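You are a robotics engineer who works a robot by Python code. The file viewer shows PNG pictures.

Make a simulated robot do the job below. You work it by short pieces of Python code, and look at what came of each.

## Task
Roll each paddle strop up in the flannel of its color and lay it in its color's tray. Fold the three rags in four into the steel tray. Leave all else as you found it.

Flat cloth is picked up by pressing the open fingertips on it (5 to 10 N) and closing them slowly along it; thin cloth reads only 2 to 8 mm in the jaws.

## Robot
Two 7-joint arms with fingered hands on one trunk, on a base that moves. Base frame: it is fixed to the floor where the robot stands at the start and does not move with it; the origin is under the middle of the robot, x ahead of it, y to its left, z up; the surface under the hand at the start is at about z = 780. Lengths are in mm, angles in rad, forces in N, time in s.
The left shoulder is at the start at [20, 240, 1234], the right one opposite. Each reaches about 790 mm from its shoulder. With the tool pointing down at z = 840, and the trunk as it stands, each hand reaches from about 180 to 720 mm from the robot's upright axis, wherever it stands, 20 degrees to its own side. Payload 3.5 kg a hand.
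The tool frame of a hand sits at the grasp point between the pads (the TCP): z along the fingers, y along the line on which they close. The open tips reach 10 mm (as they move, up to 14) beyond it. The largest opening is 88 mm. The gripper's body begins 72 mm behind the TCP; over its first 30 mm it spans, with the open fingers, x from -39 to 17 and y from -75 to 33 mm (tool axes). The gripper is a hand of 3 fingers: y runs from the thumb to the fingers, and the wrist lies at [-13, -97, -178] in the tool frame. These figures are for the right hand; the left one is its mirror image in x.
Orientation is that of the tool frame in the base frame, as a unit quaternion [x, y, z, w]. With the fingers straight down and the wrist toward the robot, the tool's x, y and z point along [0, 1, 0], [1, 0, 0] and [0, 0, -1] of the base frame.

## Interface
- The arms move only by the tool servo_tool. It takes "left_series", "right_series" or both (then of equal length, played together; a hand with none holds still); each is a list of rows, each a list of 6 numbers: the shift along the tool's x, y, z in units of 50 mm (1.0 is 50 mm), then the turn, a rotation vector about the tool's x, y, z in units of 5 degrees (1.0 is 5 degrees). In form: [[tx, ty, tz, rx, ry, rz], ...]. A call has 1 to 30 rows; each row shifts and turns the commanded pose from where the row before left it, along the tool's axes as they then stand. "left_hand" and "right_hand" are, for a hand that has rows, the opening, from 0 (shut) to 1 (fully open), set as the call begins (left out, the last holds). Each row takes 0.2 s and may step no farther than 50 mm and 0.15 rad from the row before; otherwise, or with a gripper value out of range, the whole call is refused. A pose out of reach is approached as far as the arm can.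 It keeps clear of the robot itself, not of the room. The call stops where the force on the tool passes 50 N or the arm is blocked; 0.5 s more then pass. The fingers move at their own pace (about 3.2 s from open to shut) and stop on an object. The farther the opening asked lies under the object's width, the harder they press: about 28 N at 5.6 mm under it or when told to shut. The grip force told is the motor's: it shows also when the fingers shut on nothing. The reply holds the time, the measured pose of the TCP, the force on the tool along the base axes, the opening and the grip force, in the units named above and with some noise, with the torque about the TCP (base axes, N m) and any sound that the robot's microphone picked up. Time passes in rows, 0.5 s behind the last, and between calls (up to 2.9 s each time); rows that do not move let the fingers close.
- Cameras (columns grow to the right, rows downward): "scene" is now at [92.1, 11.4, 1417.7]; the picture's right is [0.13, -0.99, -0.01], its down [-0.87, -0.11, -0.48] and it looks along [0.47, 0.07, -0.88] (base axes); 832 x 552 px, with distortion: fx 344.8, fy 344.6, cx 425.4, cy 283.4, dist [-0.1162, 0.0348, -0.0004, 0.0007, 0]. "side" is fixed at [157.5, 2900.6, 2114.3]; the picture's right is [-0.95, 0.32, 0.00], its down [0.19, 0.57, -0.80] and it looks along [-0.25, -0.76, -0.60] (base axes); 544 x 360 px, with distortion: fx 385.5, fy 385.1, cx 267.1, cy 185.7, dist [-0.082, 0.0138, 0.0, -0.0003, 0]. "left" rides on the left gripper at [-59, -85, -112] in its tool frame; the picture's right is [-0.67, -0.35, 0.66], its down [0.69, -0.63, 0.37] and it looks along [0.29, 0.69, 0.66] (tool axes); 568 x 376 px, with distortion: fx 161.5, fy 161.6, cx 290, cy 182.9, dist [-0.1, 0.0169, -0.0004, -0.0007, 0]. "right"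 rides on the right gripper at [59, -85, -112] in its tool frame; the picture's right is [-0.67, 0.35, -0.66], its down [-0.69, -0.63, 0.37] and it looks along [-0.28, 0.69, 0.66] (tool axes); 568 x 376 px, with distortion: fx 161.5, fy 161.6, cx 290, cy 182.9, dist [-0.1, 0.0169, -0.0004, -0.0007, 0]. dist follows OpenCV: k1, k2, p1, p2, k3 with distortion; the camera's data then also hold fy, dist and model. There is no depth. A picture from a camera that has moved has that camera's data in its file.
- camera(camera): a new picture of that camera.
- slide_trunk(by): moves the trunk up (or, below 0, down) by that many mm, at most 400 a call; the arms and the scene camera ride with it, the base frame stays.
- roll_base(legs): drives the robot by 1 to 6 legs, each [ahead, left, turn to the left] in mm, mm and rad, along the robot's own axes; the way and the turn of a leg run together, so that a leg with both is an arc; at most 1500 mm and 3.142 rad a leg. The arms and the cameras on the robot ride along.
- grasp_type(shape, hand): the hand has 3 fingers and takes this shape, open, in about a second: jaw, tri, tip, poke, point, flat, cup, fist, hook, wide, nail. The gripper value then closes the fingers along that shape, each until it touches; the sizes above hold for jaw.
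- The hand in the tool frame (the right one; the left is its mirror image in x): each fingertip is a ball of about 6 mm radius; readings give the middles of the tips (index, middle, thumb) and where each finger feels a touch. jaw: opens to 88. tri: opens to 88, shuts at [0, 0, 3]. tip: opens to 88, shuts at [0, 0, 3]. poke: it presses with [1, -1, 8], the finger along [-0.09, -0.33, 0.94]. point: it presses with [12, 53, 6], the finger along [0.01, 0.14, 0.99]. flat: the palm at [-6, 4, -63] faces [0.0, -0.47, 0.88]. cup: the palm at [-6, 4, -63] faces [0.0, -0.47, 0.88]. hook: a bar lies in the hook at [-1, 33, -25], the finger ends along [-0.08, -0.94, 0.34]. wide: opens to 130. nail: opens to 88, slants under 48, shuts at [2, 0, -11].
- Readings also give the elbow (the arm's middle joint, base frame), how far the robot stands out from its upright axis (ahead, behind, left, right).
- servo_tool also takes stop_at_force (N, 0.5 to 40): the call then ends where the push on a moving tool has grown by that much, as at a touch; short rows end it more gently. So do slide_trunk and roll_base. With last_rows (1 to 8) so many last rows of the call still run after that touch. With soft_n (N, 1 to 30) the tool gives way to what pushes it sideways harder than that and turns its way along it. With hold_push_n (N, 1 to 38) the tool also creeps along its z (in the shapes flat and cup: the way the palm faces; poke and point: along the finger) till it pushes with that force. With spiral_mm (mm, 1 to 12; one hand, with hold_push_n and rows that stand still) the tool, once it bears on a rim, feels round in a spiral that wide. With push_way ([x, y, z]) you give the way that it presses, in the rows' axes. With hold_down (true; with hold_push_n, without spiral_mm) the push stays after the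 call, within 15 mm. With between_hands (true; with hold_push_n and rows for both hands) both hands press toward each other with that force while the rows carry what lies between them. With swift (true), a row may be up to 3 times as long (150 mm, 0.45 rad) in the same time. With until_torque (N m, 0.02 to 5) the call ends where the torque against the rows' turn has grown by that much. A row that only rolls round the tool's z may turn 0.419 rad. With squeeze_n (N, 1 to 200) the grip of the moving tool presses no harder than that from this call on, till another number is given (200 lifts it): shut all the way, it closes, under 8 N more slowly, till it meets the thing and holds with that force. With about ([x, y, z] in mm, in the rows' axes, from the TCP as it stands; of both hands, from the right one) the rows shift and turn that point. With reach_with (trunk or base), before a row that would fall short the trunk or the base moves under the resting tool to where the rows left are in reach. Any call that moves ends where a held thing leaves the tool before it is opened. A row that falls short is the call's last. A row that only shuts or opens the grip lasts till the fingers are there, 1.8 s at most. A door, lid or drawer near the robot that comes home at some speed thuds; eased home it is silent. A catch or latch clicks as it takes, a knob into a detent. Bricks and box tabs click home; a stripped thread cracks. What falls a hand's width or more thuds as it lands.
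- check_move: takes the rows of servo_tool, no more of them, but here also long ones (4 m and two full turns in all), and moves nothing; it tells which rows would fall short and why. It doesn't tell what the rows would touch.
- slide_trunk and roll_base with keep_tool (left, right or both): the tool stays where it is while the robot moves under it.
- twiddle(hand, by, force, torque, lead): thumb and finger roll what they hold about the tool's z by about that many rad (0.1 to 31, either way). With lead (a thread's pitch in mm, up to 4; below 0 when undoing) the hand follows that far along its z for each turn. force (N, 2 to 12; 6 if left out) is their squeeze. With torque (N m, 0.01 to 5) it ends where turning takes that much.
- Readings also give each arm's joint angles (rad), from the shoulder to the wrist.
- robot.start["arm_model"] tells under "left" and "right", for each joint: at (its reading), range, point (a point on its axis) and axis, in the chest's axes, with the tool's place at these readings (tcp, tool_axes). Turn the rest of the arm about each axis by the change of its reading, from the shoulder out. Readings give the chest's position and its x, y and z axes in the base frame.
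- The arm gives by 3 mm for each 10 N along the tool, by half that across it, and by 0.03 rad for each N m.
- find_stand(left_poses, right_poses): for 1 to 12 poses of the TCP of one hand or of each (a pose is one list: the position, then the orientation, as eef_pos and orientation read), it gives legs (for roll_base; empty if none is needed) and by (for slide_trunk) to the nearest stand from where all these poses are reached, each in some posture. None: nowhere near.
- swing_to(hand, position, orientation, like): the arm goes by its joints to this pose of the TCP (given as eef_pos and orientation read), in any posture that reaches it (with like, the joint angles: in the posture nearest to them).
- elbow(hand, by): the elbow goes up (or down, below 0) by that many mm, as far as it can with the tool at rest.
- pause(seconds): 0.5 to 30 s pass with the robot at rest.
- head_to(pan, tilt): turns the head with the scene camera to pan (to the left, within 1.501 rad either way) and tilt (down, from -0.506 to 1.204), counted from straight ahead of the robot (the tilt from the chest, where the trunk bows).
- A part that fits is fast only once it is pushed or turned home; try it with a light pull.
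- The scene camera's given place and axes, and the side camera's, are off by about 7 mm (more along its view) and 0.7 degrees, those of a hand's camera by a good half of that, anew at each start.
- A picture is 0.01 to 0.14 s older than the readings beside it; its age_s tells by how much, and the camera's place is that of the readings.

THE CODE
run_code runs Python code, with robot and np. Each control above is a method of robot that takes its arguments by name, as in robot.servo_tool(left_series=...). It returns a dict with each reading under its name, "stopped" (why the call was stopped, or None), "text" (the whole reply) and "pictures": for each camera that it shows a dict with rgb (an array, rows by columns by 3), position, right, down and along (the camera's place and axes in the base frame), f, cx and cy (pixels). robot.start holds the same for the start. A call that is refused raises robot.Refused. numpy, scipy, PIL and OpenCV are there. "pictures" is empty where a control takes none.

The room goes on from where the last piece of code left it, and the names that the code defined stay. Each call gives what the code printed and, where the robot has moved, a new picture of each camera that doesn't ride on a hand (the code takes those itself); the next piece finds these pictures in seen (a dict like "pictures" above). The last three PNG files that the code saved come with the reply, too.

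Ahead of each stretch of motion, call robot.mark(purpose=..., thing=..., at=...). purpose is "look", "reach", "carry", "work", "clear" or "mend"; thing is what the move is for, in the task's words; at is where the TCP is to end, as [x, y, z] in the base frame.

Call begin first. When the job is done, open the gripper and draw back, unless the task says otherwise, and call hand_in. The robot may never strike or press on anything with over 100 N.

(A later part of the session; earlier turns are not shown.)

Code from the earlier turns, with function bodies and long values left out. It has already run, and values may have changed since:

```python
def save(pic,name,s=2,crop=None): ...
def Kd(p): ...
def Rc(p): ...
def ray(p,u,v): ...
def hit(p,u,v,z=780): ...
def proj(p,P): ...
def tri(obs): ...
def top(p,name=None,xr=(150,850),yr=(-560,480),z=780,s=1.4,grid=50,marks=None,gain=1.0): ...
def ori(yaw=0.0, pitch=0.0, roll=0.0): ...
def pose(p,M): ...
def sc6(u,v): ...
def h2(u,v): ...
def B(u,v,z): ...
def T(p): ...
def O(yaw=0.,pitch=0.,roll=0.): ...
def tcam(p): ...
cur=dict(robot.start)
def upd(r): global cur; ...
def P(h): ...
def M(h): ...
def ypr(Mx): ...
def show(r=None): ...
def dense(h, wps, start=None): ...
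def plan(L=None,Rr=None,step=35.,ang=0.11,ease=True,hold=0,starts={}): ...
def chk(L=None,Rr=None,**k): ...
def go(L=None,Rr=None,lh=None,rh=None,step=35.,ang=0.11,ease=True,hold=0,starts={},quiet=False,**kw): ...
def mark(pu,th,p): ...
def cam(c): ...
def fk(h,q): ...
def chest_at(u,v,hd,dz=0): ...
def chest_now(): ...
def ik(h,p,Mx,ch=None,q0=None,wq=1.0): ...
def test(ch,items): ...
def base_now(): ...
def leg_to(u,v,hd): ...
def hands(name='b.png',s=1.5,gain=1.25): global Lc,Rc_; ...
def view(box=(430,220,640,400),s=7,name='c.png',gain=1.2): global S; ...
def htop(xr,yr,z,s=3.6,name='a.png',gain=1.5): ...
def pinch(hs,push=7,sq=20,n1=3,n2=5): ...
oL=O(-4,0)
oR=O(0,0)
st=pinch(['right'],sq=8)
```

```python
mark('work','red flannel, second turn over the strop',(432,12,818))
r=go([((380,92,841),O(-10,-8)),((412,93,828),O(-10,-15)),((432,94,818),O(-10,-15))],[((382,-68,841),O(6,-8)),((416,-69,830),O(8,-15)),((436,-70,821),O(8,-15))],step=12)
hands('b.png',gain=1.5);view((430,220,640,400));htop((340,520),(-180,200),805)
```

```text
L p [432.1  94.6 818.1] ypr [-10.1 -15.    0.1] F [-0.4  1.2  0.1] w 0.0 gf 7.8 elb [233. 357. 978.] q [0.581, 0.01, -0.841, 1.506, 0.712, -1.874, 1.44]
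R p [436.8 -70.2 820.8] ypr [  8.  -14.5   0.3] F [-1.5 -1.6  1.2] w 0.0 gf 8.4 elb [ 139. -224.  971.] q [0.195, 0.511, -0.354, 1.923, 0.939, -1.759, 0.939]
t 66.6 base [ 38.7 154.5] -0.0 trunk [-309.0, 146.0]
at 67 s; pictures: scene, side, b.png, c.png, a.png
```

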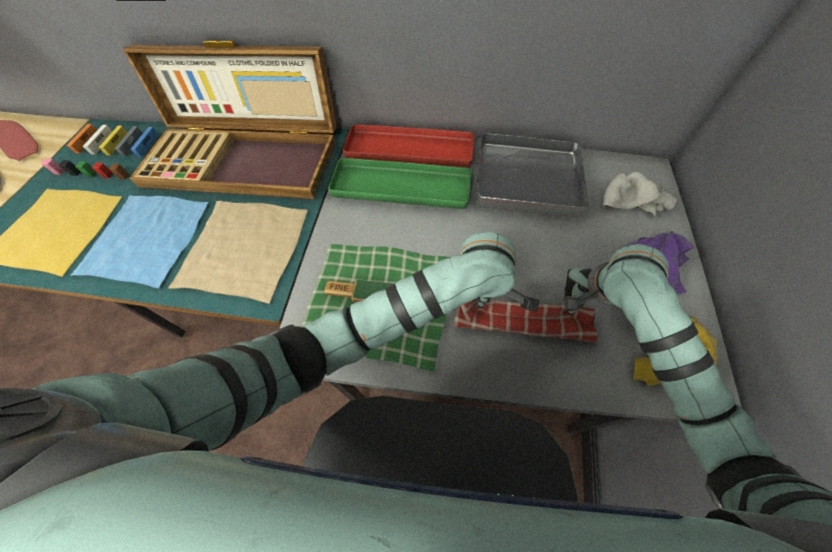

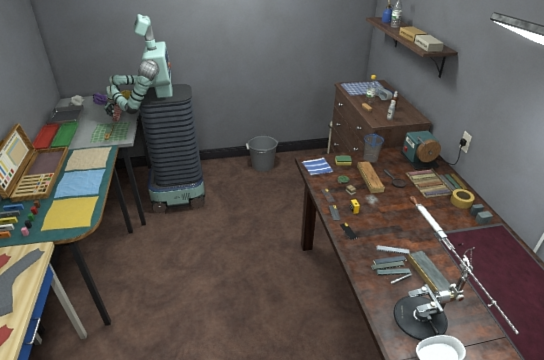

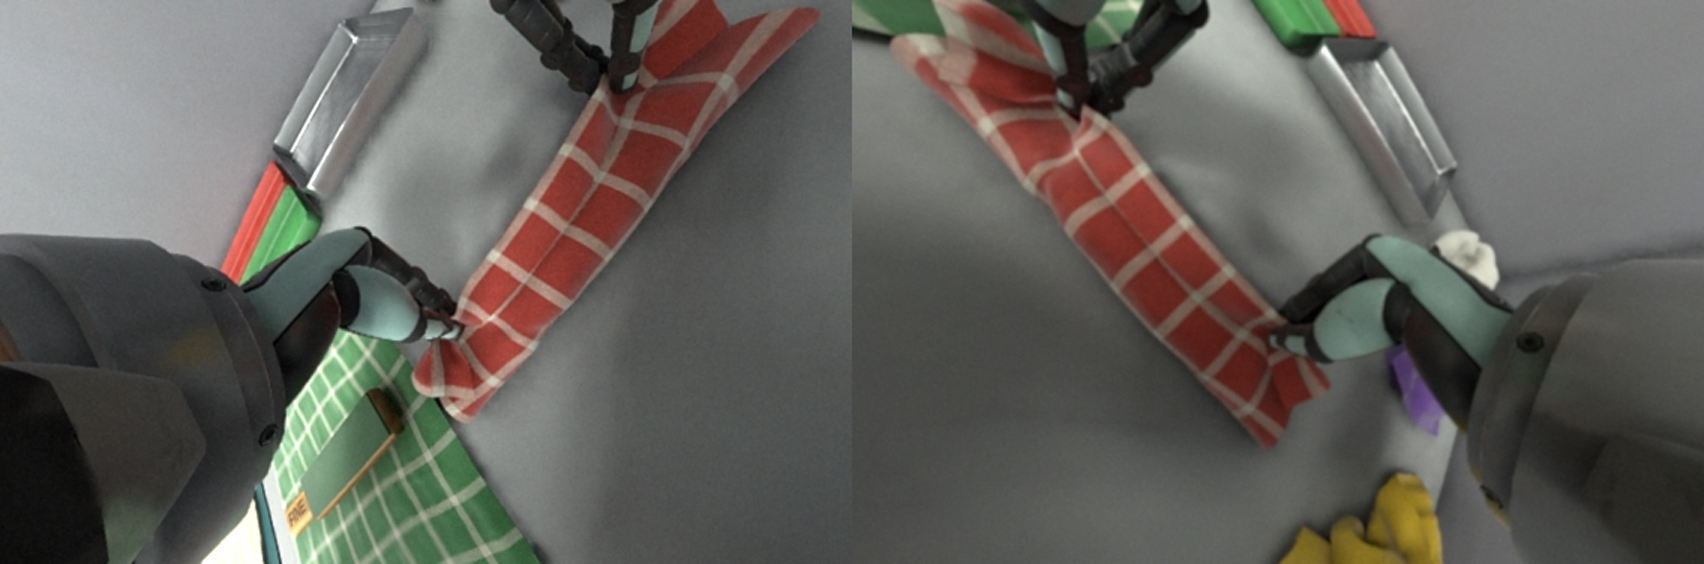

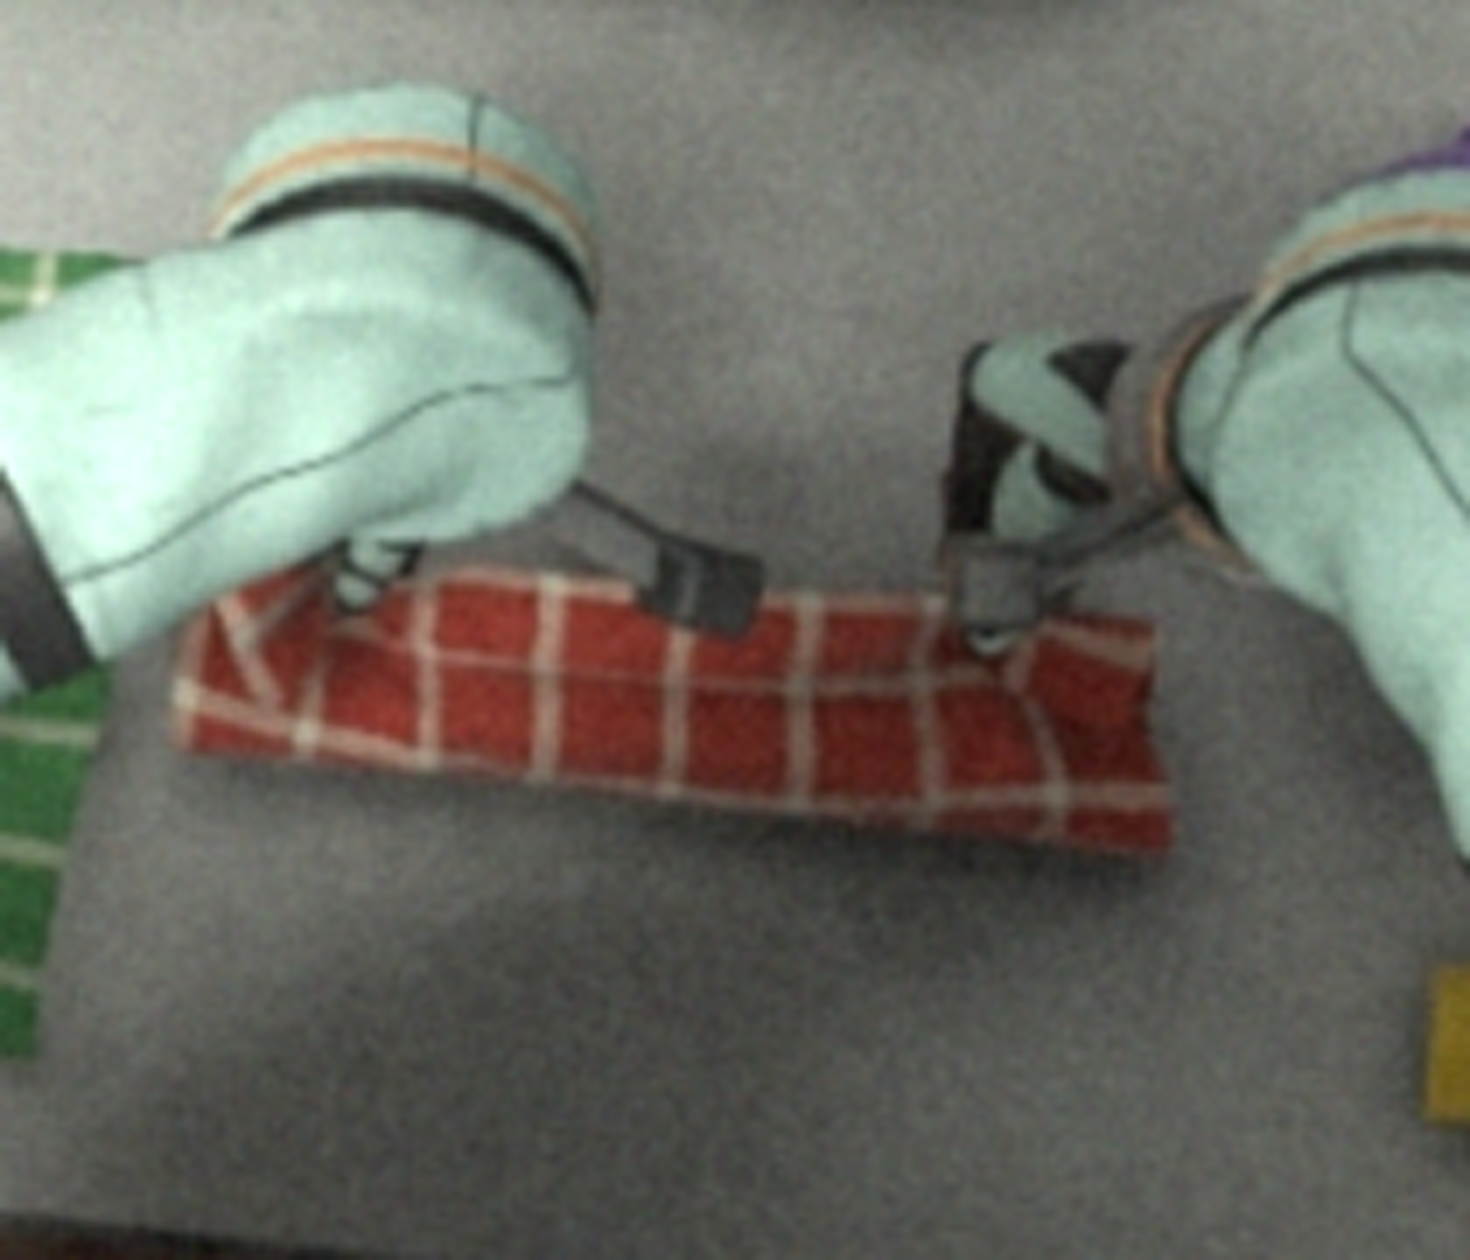

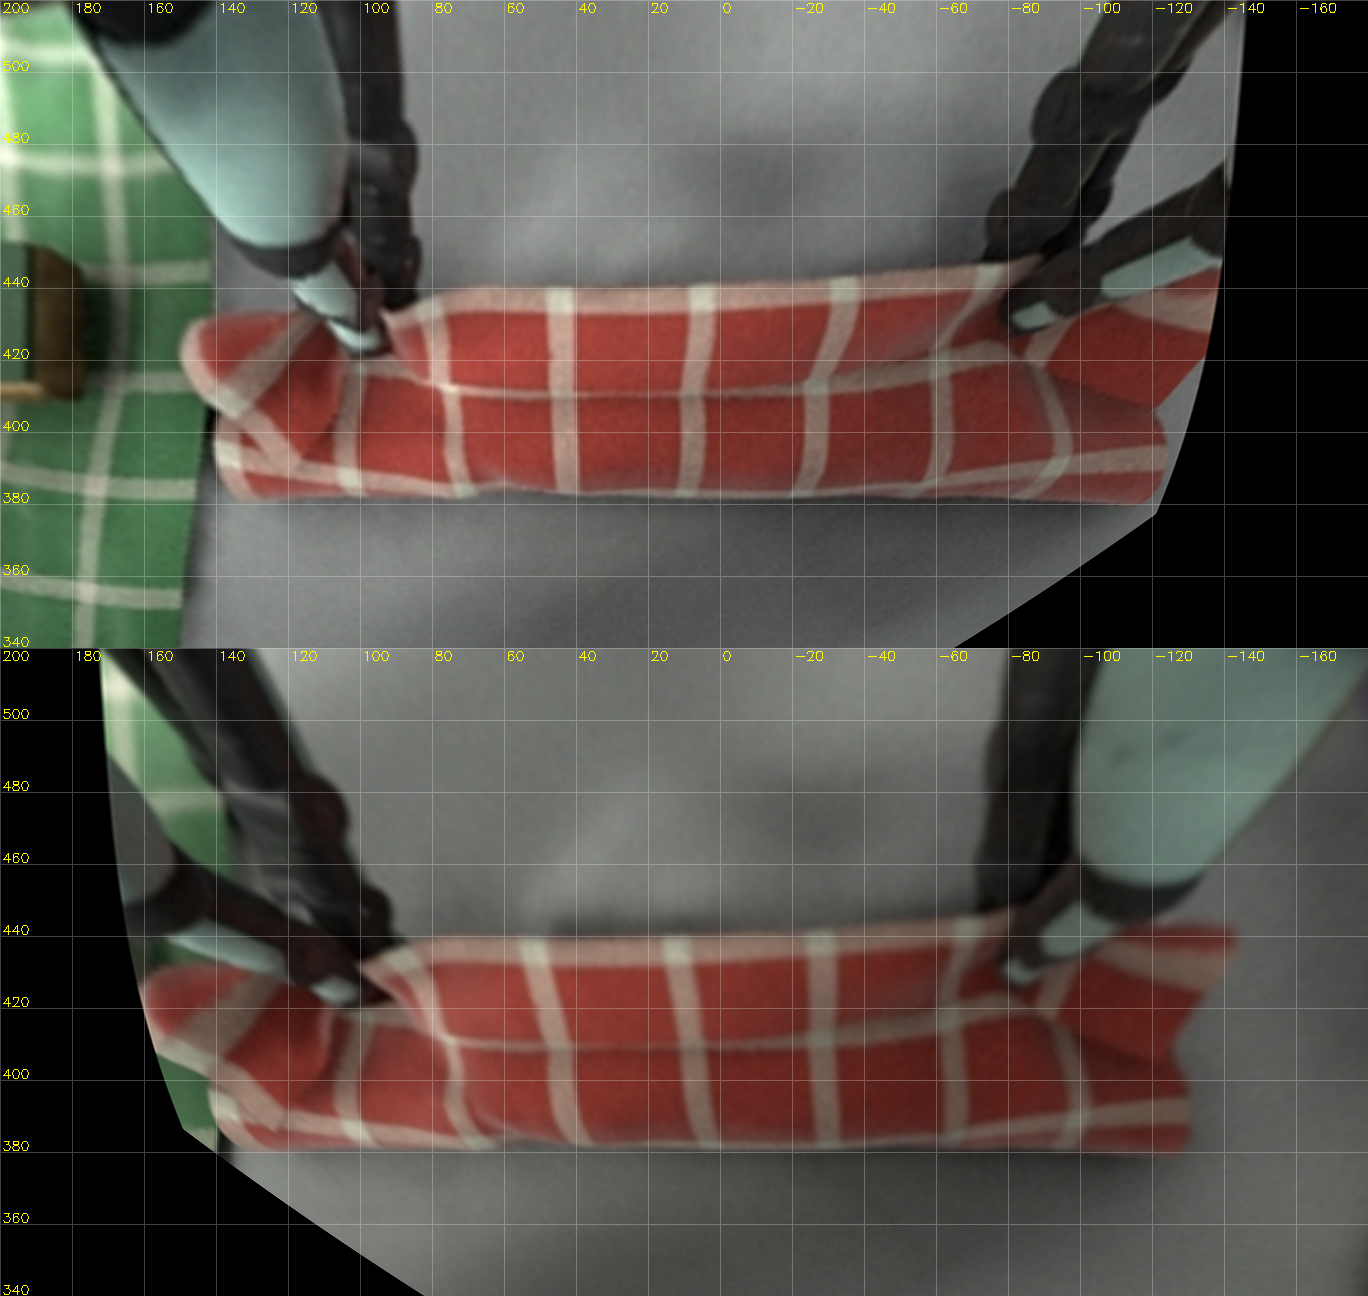

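```python
mark('work','red flannel, hem of the roll',(485,12,806))
oL=O(-10,10);oR=O(8,10)
r=go([((428,90,822),O(-10,-3)),((422,86,820),oL)],[((432,-70,825),O(8,-3)),((425,-68,823),oR)],lh=0.35,rh=0.35,step=8,ang=0.1)
r=go([((424,86,814),oL),((456,86,814),None),((470,86,807),None),((482,86,802),None),((486,86,828),None)],
     [((427,-68,817),oR),((461,-68,817),None),((475,-68,809),None),((486,-68,802),None),((490,-68,828),None)],step=9)
hands('b.png',gain=1.5);view((430,220,640,400));htop((340,520),(-180,200),800)
```

```text
L p [422.   85.7 819.2] ypr [-10.    9.6  -0.1] F [0.  0.4 1.4] w 29.4 gf 0.1 elb [210. 393. 963.] q [0.494, 0.131, -1.115, 1.684, 0.194, -1.621, 1.632]
R p [424.6 -67.8 823. ] ypr [ 8.   9.7 -0. ] F [-1.3 -2.3  1.3] w 28.2 gf 0.0 elb [  50. -237.  969.] q [-0.086, 0.548, -0.386, 2.094, 0.396, -1.14, 0.808]
t 68.2 base [ 38.7 154.5] -0.0 trunk [-309.0, 146.0]
L p [486.3  86.7 828.8] ypr [-9.9 10.1 -0.4] F [-0.3 -1.3  0.3] w 29.4 gf 0.1 elb [248. 386. 985.] q [0.634, 0.131, -1.044, 1.536, 0.265, -1.494, 1.562]
R p [490.6 -68.4 828.1] ypr [ 8.  10.1 -0. ] F [-1.2 -1.1 -1. ] w 28.2 gf 0.0 elb [ 113. -232.  970.] q [0.113, 0.541, -0.389, 1.916, 0.478, -1.136, 0.796]
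t 71.0 base [ 38.7 154.5] -0.0 trunk [-309.0, 146.0]
at 71 s; pictures: scene, side, b.png, c.png, a.png
```

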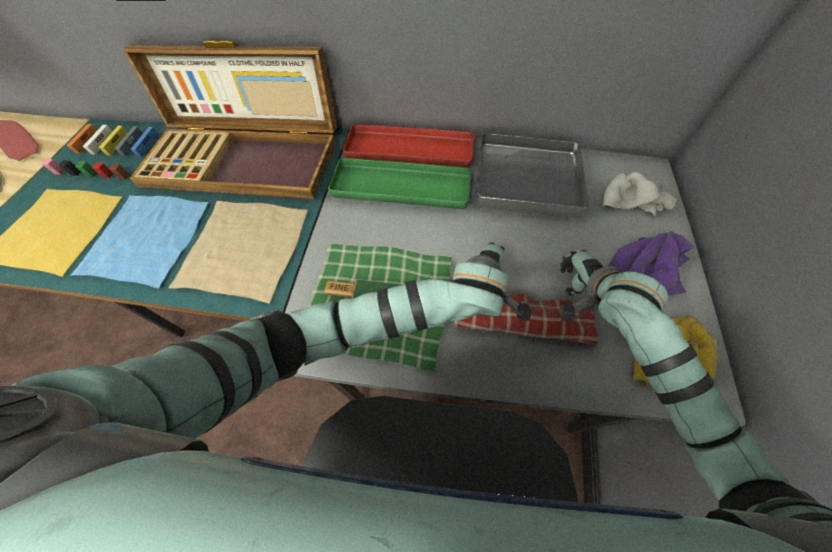

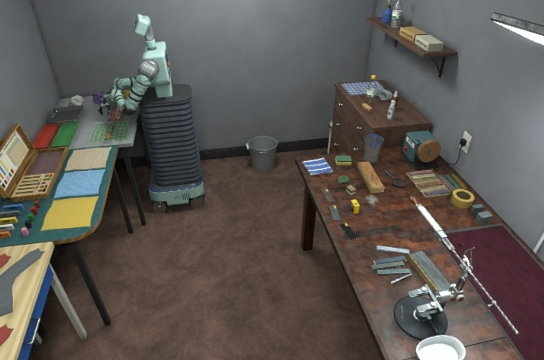

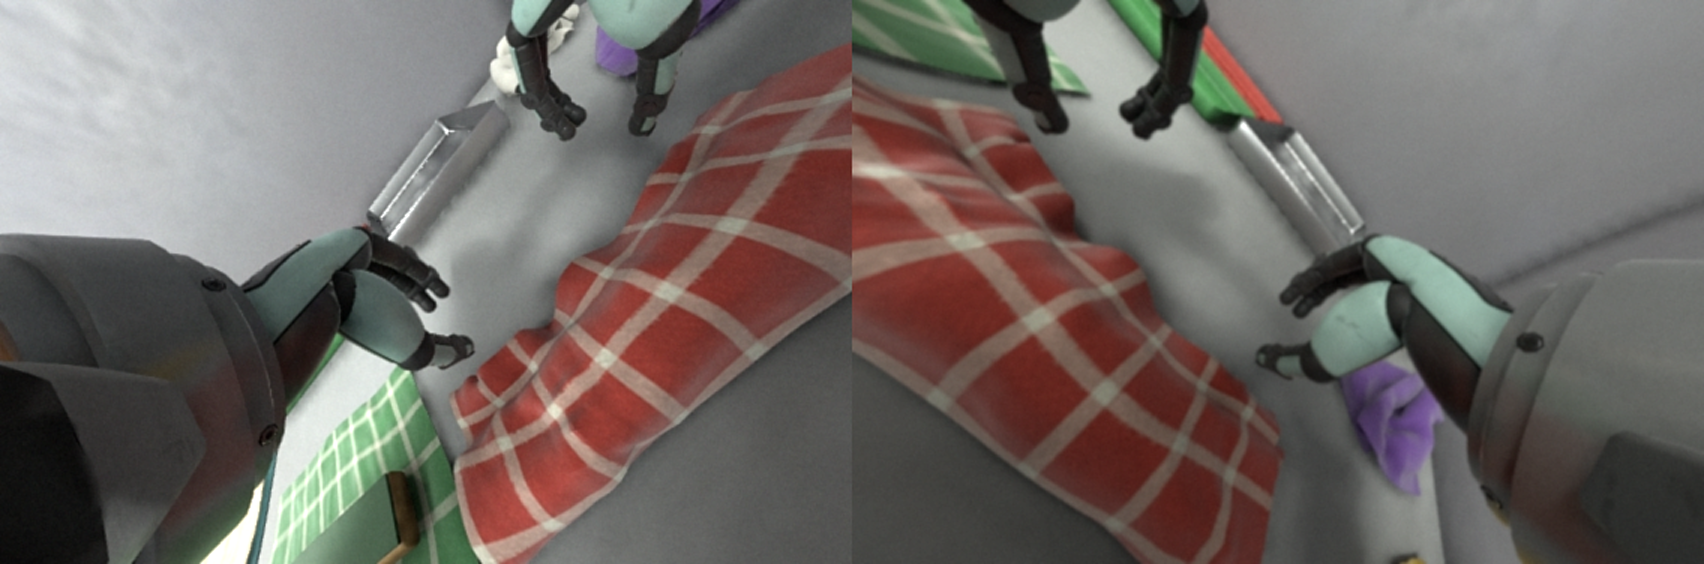

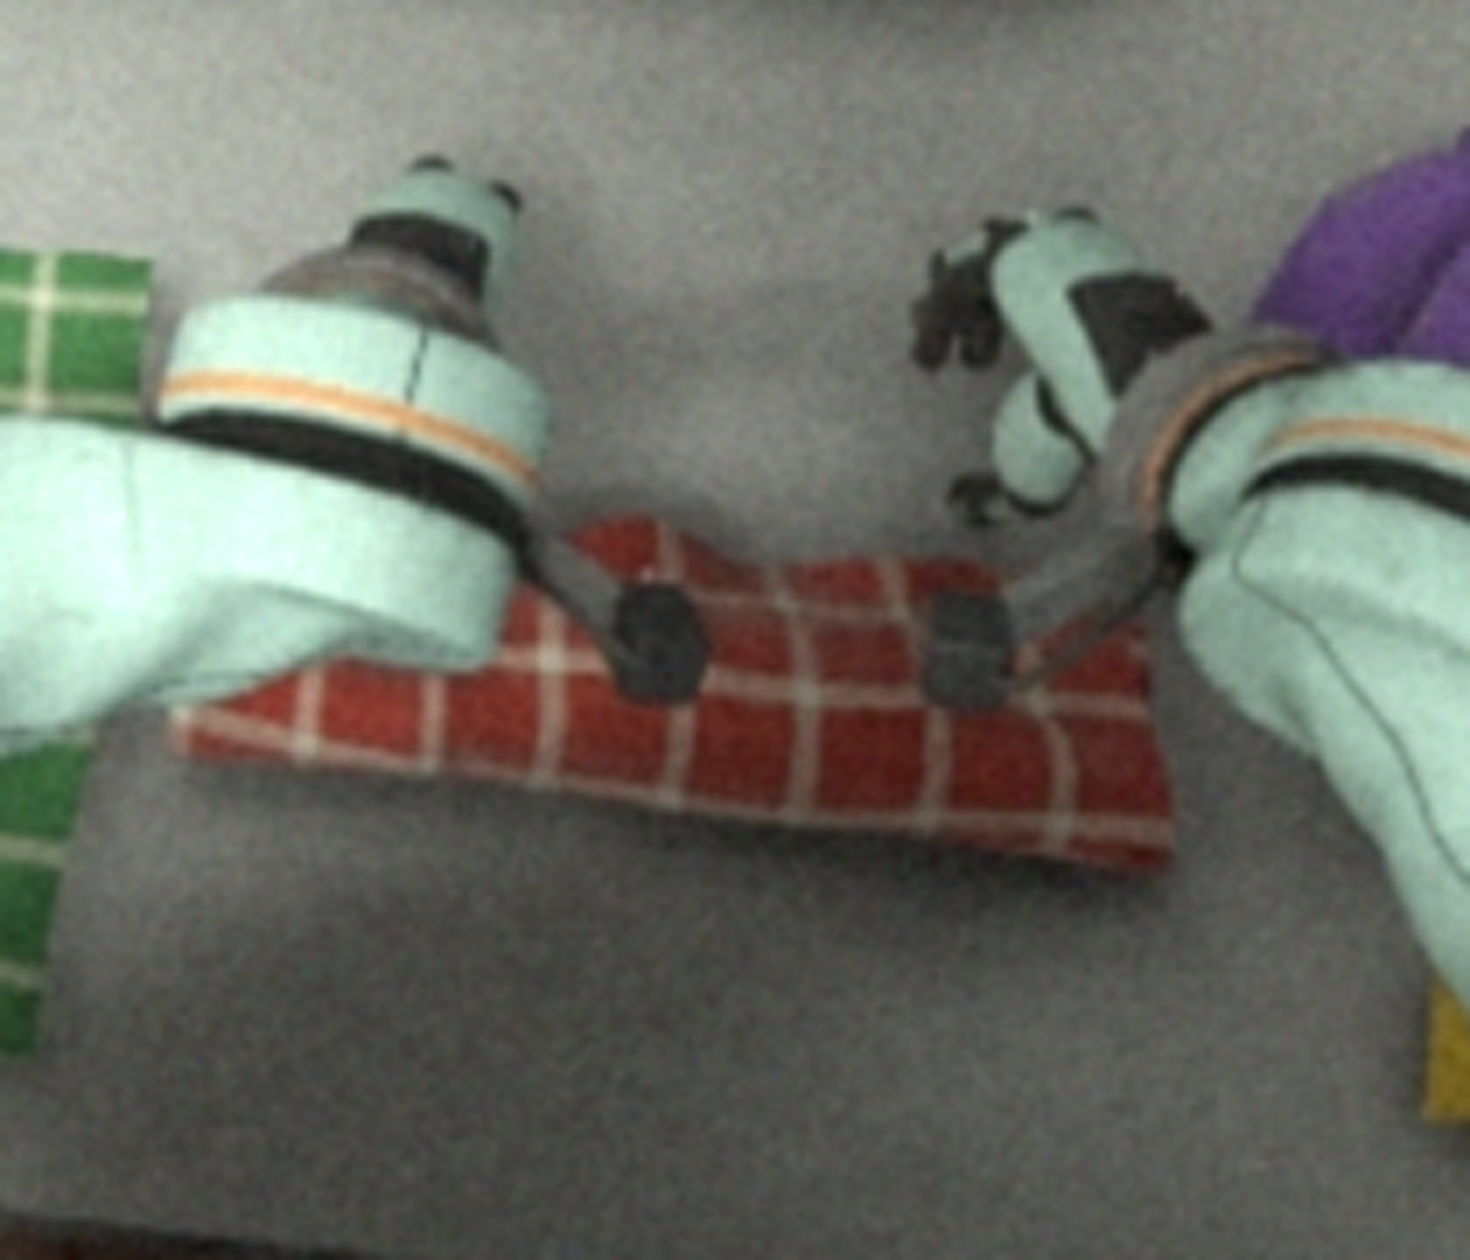

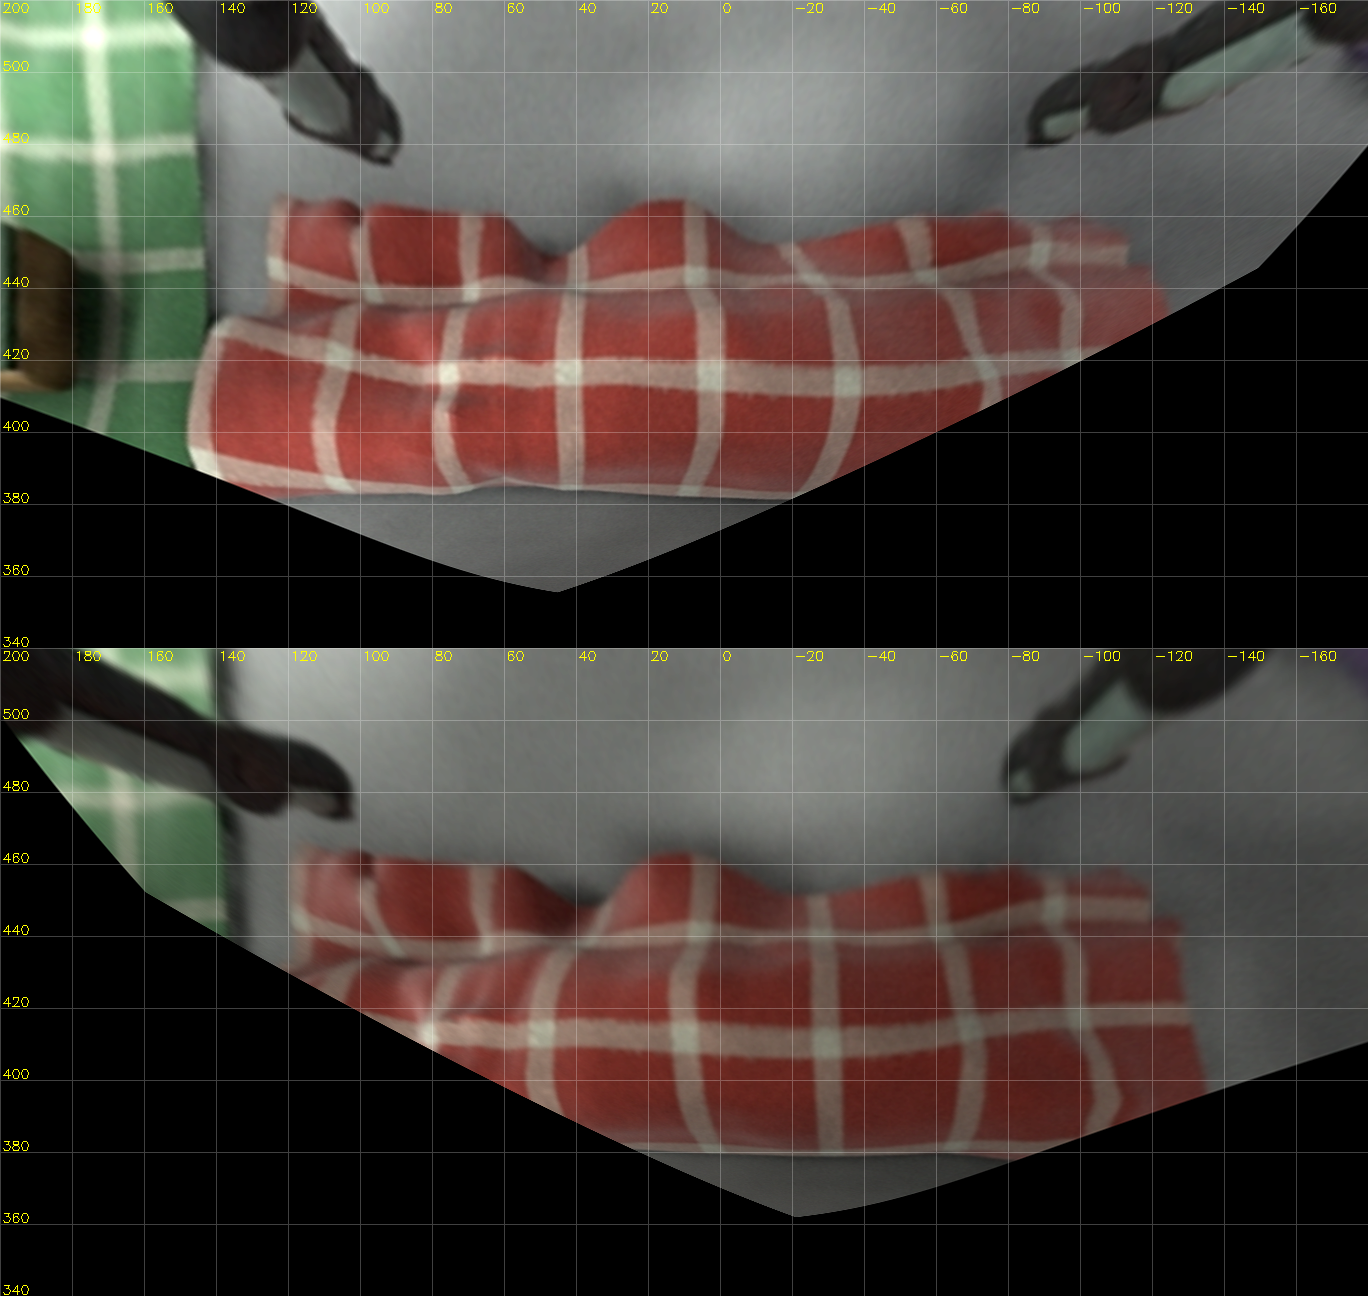

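```python
oL=O(-5,0);oR=O(5,0)
Lw=[((508,240,845),O(-7,4)),((525,389,808),oL)]
Rw=[((505,80,845),O(6,4)),((520,221,808),oR)]
print(chk(Lw+[((525,389,790),None),((430,389,815),None),((350,389,805),O(-12,-15))],Rw+[((520,221,790),None),((430,221,815),None),((350,221,805),O(12,-15))]))
mark('reach','green flannel, far edge',(523,305,808))
r=go(Lw,Rw,lh=0.36,rh=0.36)
hands('b.png',gain=1.3);htop((420,590),(120,500),781.5,gain=1.2);view((400,220,640,400),6)
```

```text
every row is in reach
left fingertips at the last pose, as now bent (base frame): [[415.0, 327.0, 797.0], [419.0, 342.0, 796.0], [377.0, 346.0, 808.0]]
right fingertips at the last pose, as now bent (base frame): [[395.0, 179.0, 794.0], [396.0, 165.0, 795.0], [354.0, 171.0, 806.0]]
L p [524.8 388.6 808.3] ypr [-5.   0.4  0.4] F [ 0.2  0.  -1.1] w 31.0 gf 0.1 elb [ 208.  587. 1045.] q [0.487, 0.824, -0.801, 1.71, 0.691, -1.127, 1.173]
R p [520.3 222.  806.8] ypr [ 5. -0.  0.] F [-0.5 -1.3  0.8] w 29.8 gf 0.1 elb [259. -36. 998.] q [0.7, -0.019, -0.862, 1.232, 0.367, -1.47, 1.426]
t 74.1 base [ 38.7 154.6] -0.0 trunk [-309.0, 146.0]
at 74 s; pictures: scene, side, b.png, a.png, c.png
```

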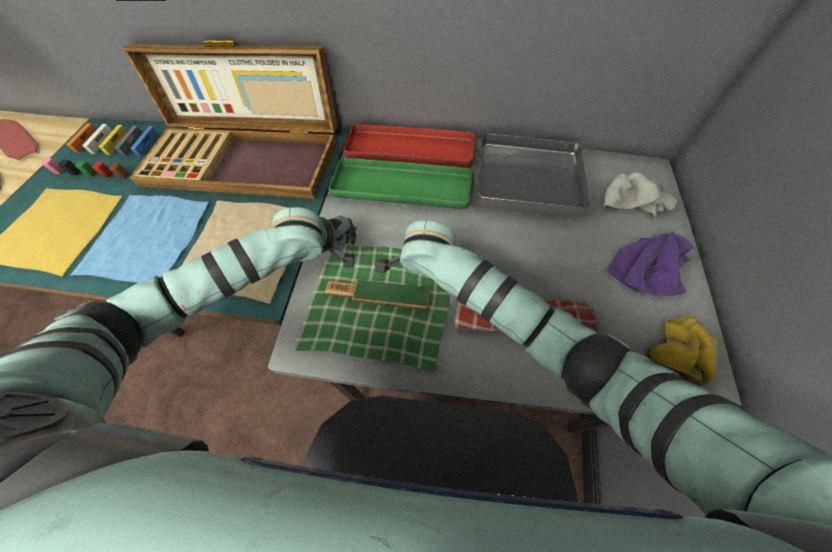

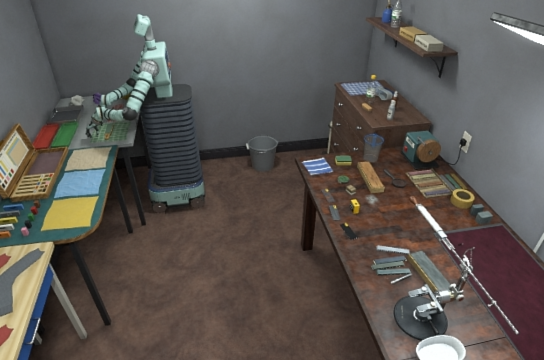

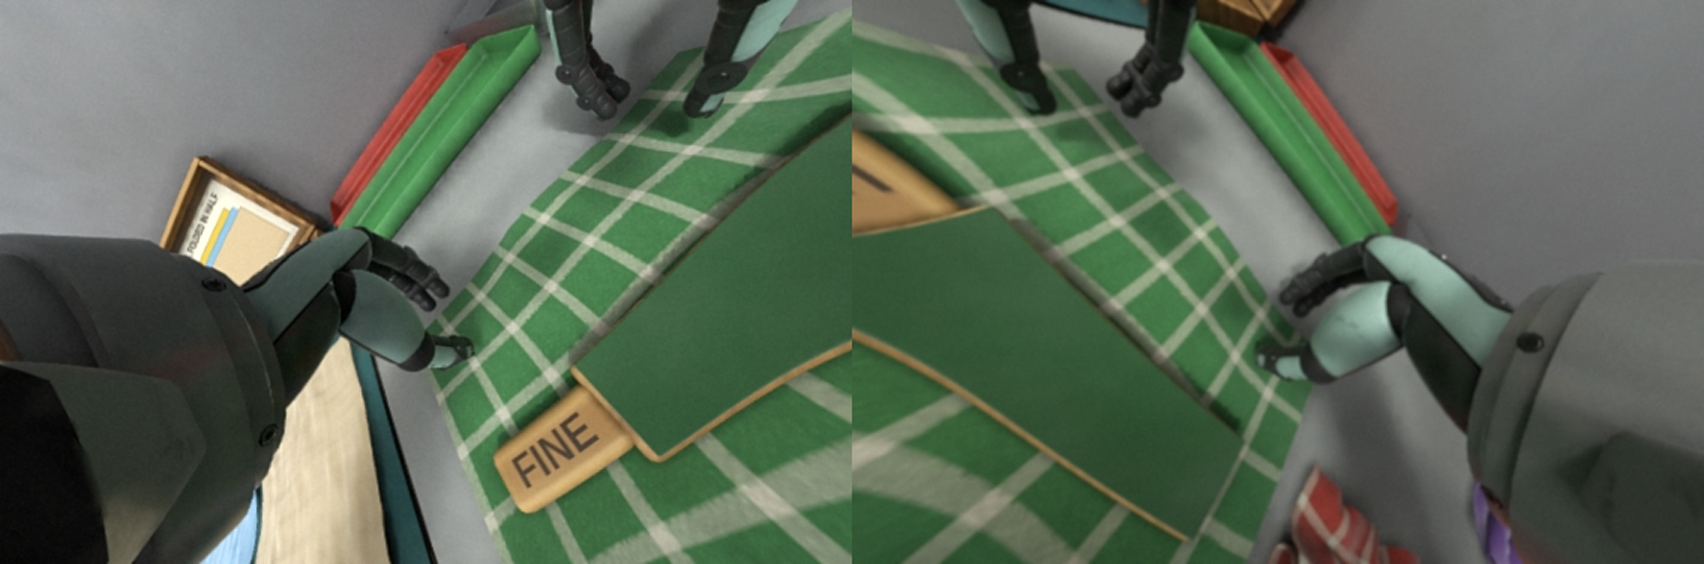

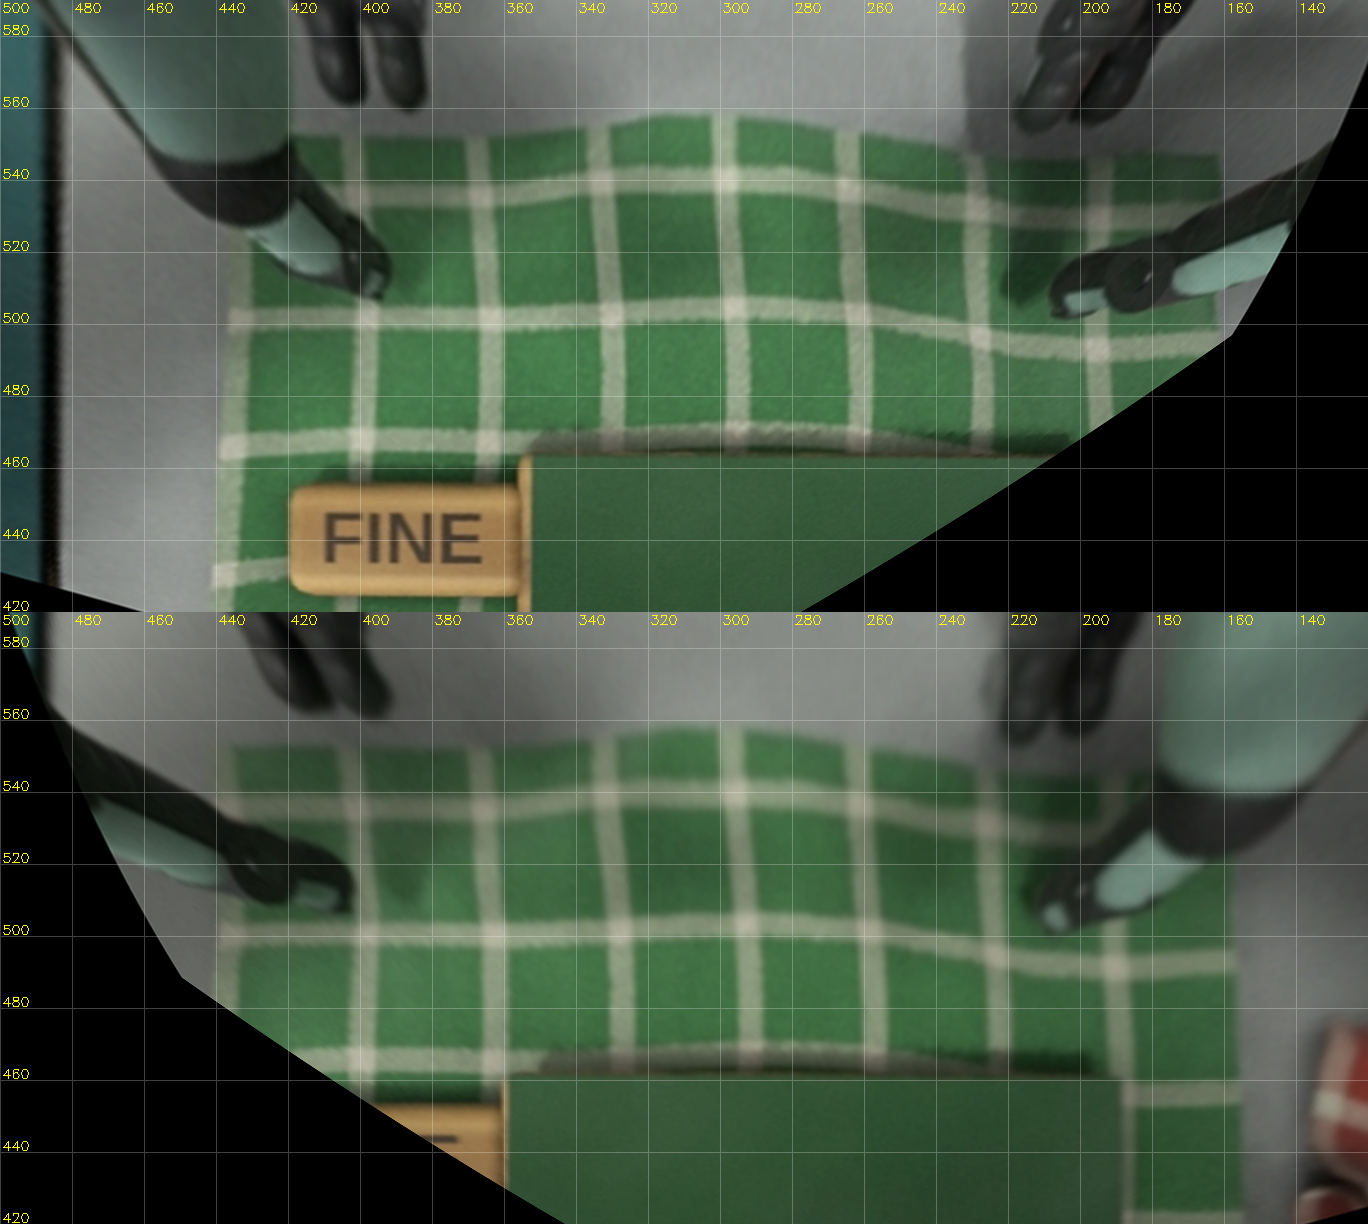

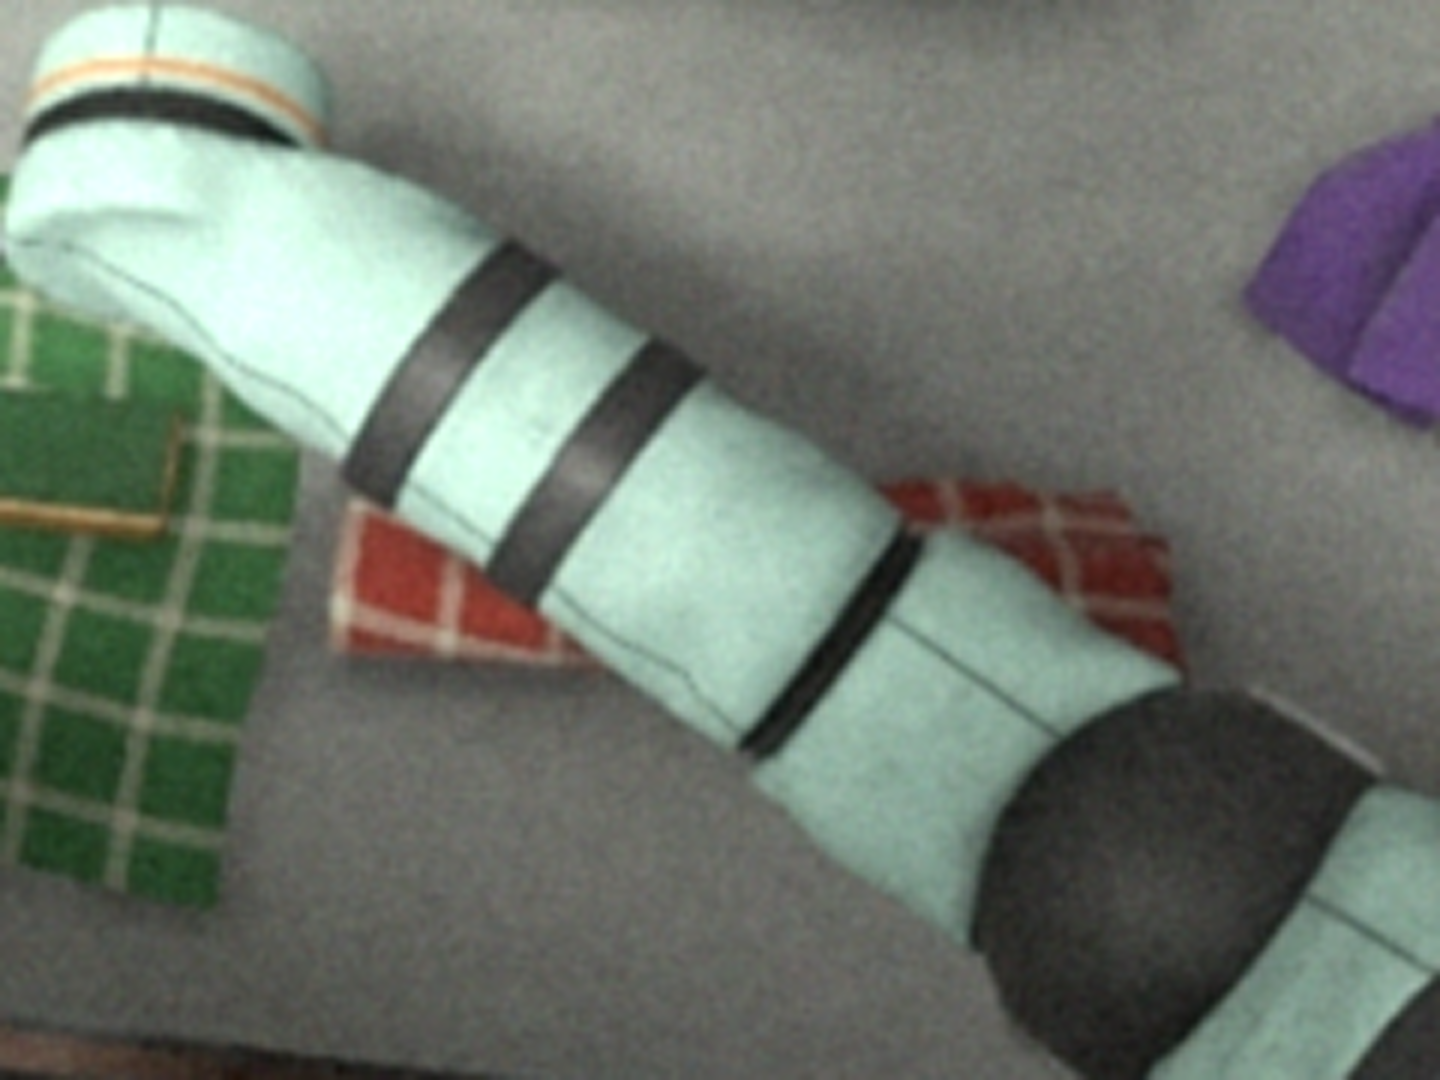

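```python
mark('reach','green flannel, far edge',(523,305,791))
r=go([((526.5,389,793),oL)],[((520.5,221,793),oR)],step=9)
mark('work','green flannel, far edge',(523,305,791))
st=pinch(['left','right'],sq=8,n1=4)
mark('work','green flannel, first turn over the strop',(440,305,821))
r=go([((519,389,809),oL),((498,389,827),O(-7,0)),((468,388,832),O(-10,-3)),((440,387,819),O(-12,-8))],
     [((514,221,809),oR),((495,221,826),O(7,0)),((468,222,831),O(10,-3)),((440,223,821),O(12,-8))],step=12,starts=st)
hands('b.png',gain=1.3);htop((360,530),(120,500),803,gain=1.2)
```

```text
L p [526.  388.7 793.1] ypr [-5.1 -0.1 -0.3] F [-0.3  0.4  1.2] w 31.0 gf 0.1 elb [ 209.  582. 1040.] q [0.483, 0.803, -0.813, 1.655, 0.679, -1.072, 1.145]
R p [520.8 220.2 793. ] ypr [ 5.   0.  -0.2] F [-2.  -1.5  2.4] w 29.8 gf 0.0 elb [258. -36. 998.] q [0.698, -0.021, -0.88, 1.189, 0.344, -1.415, 1.426]
t 75.2 base [ 38.7 154.5] -0.0 trunk [-309.0, 146.0]
pressed [(array([526.6, 388.8, 790.5]), 5.6, 31.4), (array([519.9, 220.6, 790.4]), 4.8, 30.1)] None
shut [(array([526.3, 388.6, 791.4]), 7.5, 0.0, 8.2), (array([519.7, 221.8, 790.5]), 8.1, 0.0, 8.1)] None
L p [439.8 387.  818.1] ypr [-11.8  -8.4   0. ] F [ 0.8 -0.9 -0.1] w 0.0 gf 8.1 elb [ 180.  619. 1064.] q [0.4, 0.962, -0.819, 1.967, 0.881, -1.267, 1.159]
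R p [440.6 222.1 820.4] ypr [11.8 -7.9 -0.1] F [ 1.8 -0.6  1.1] w 0.0 gf 8.1 elb [220. -47. 972.] q [0.536, -0.014, -0.848, 1.522, 0.524, -1.752, 1.358]
t 81.9 base [ 38.7 154.5] -0.0 trunk [-309.0, 146.0]
at 82 s; pictures: scene, side, b.png, a.png
```

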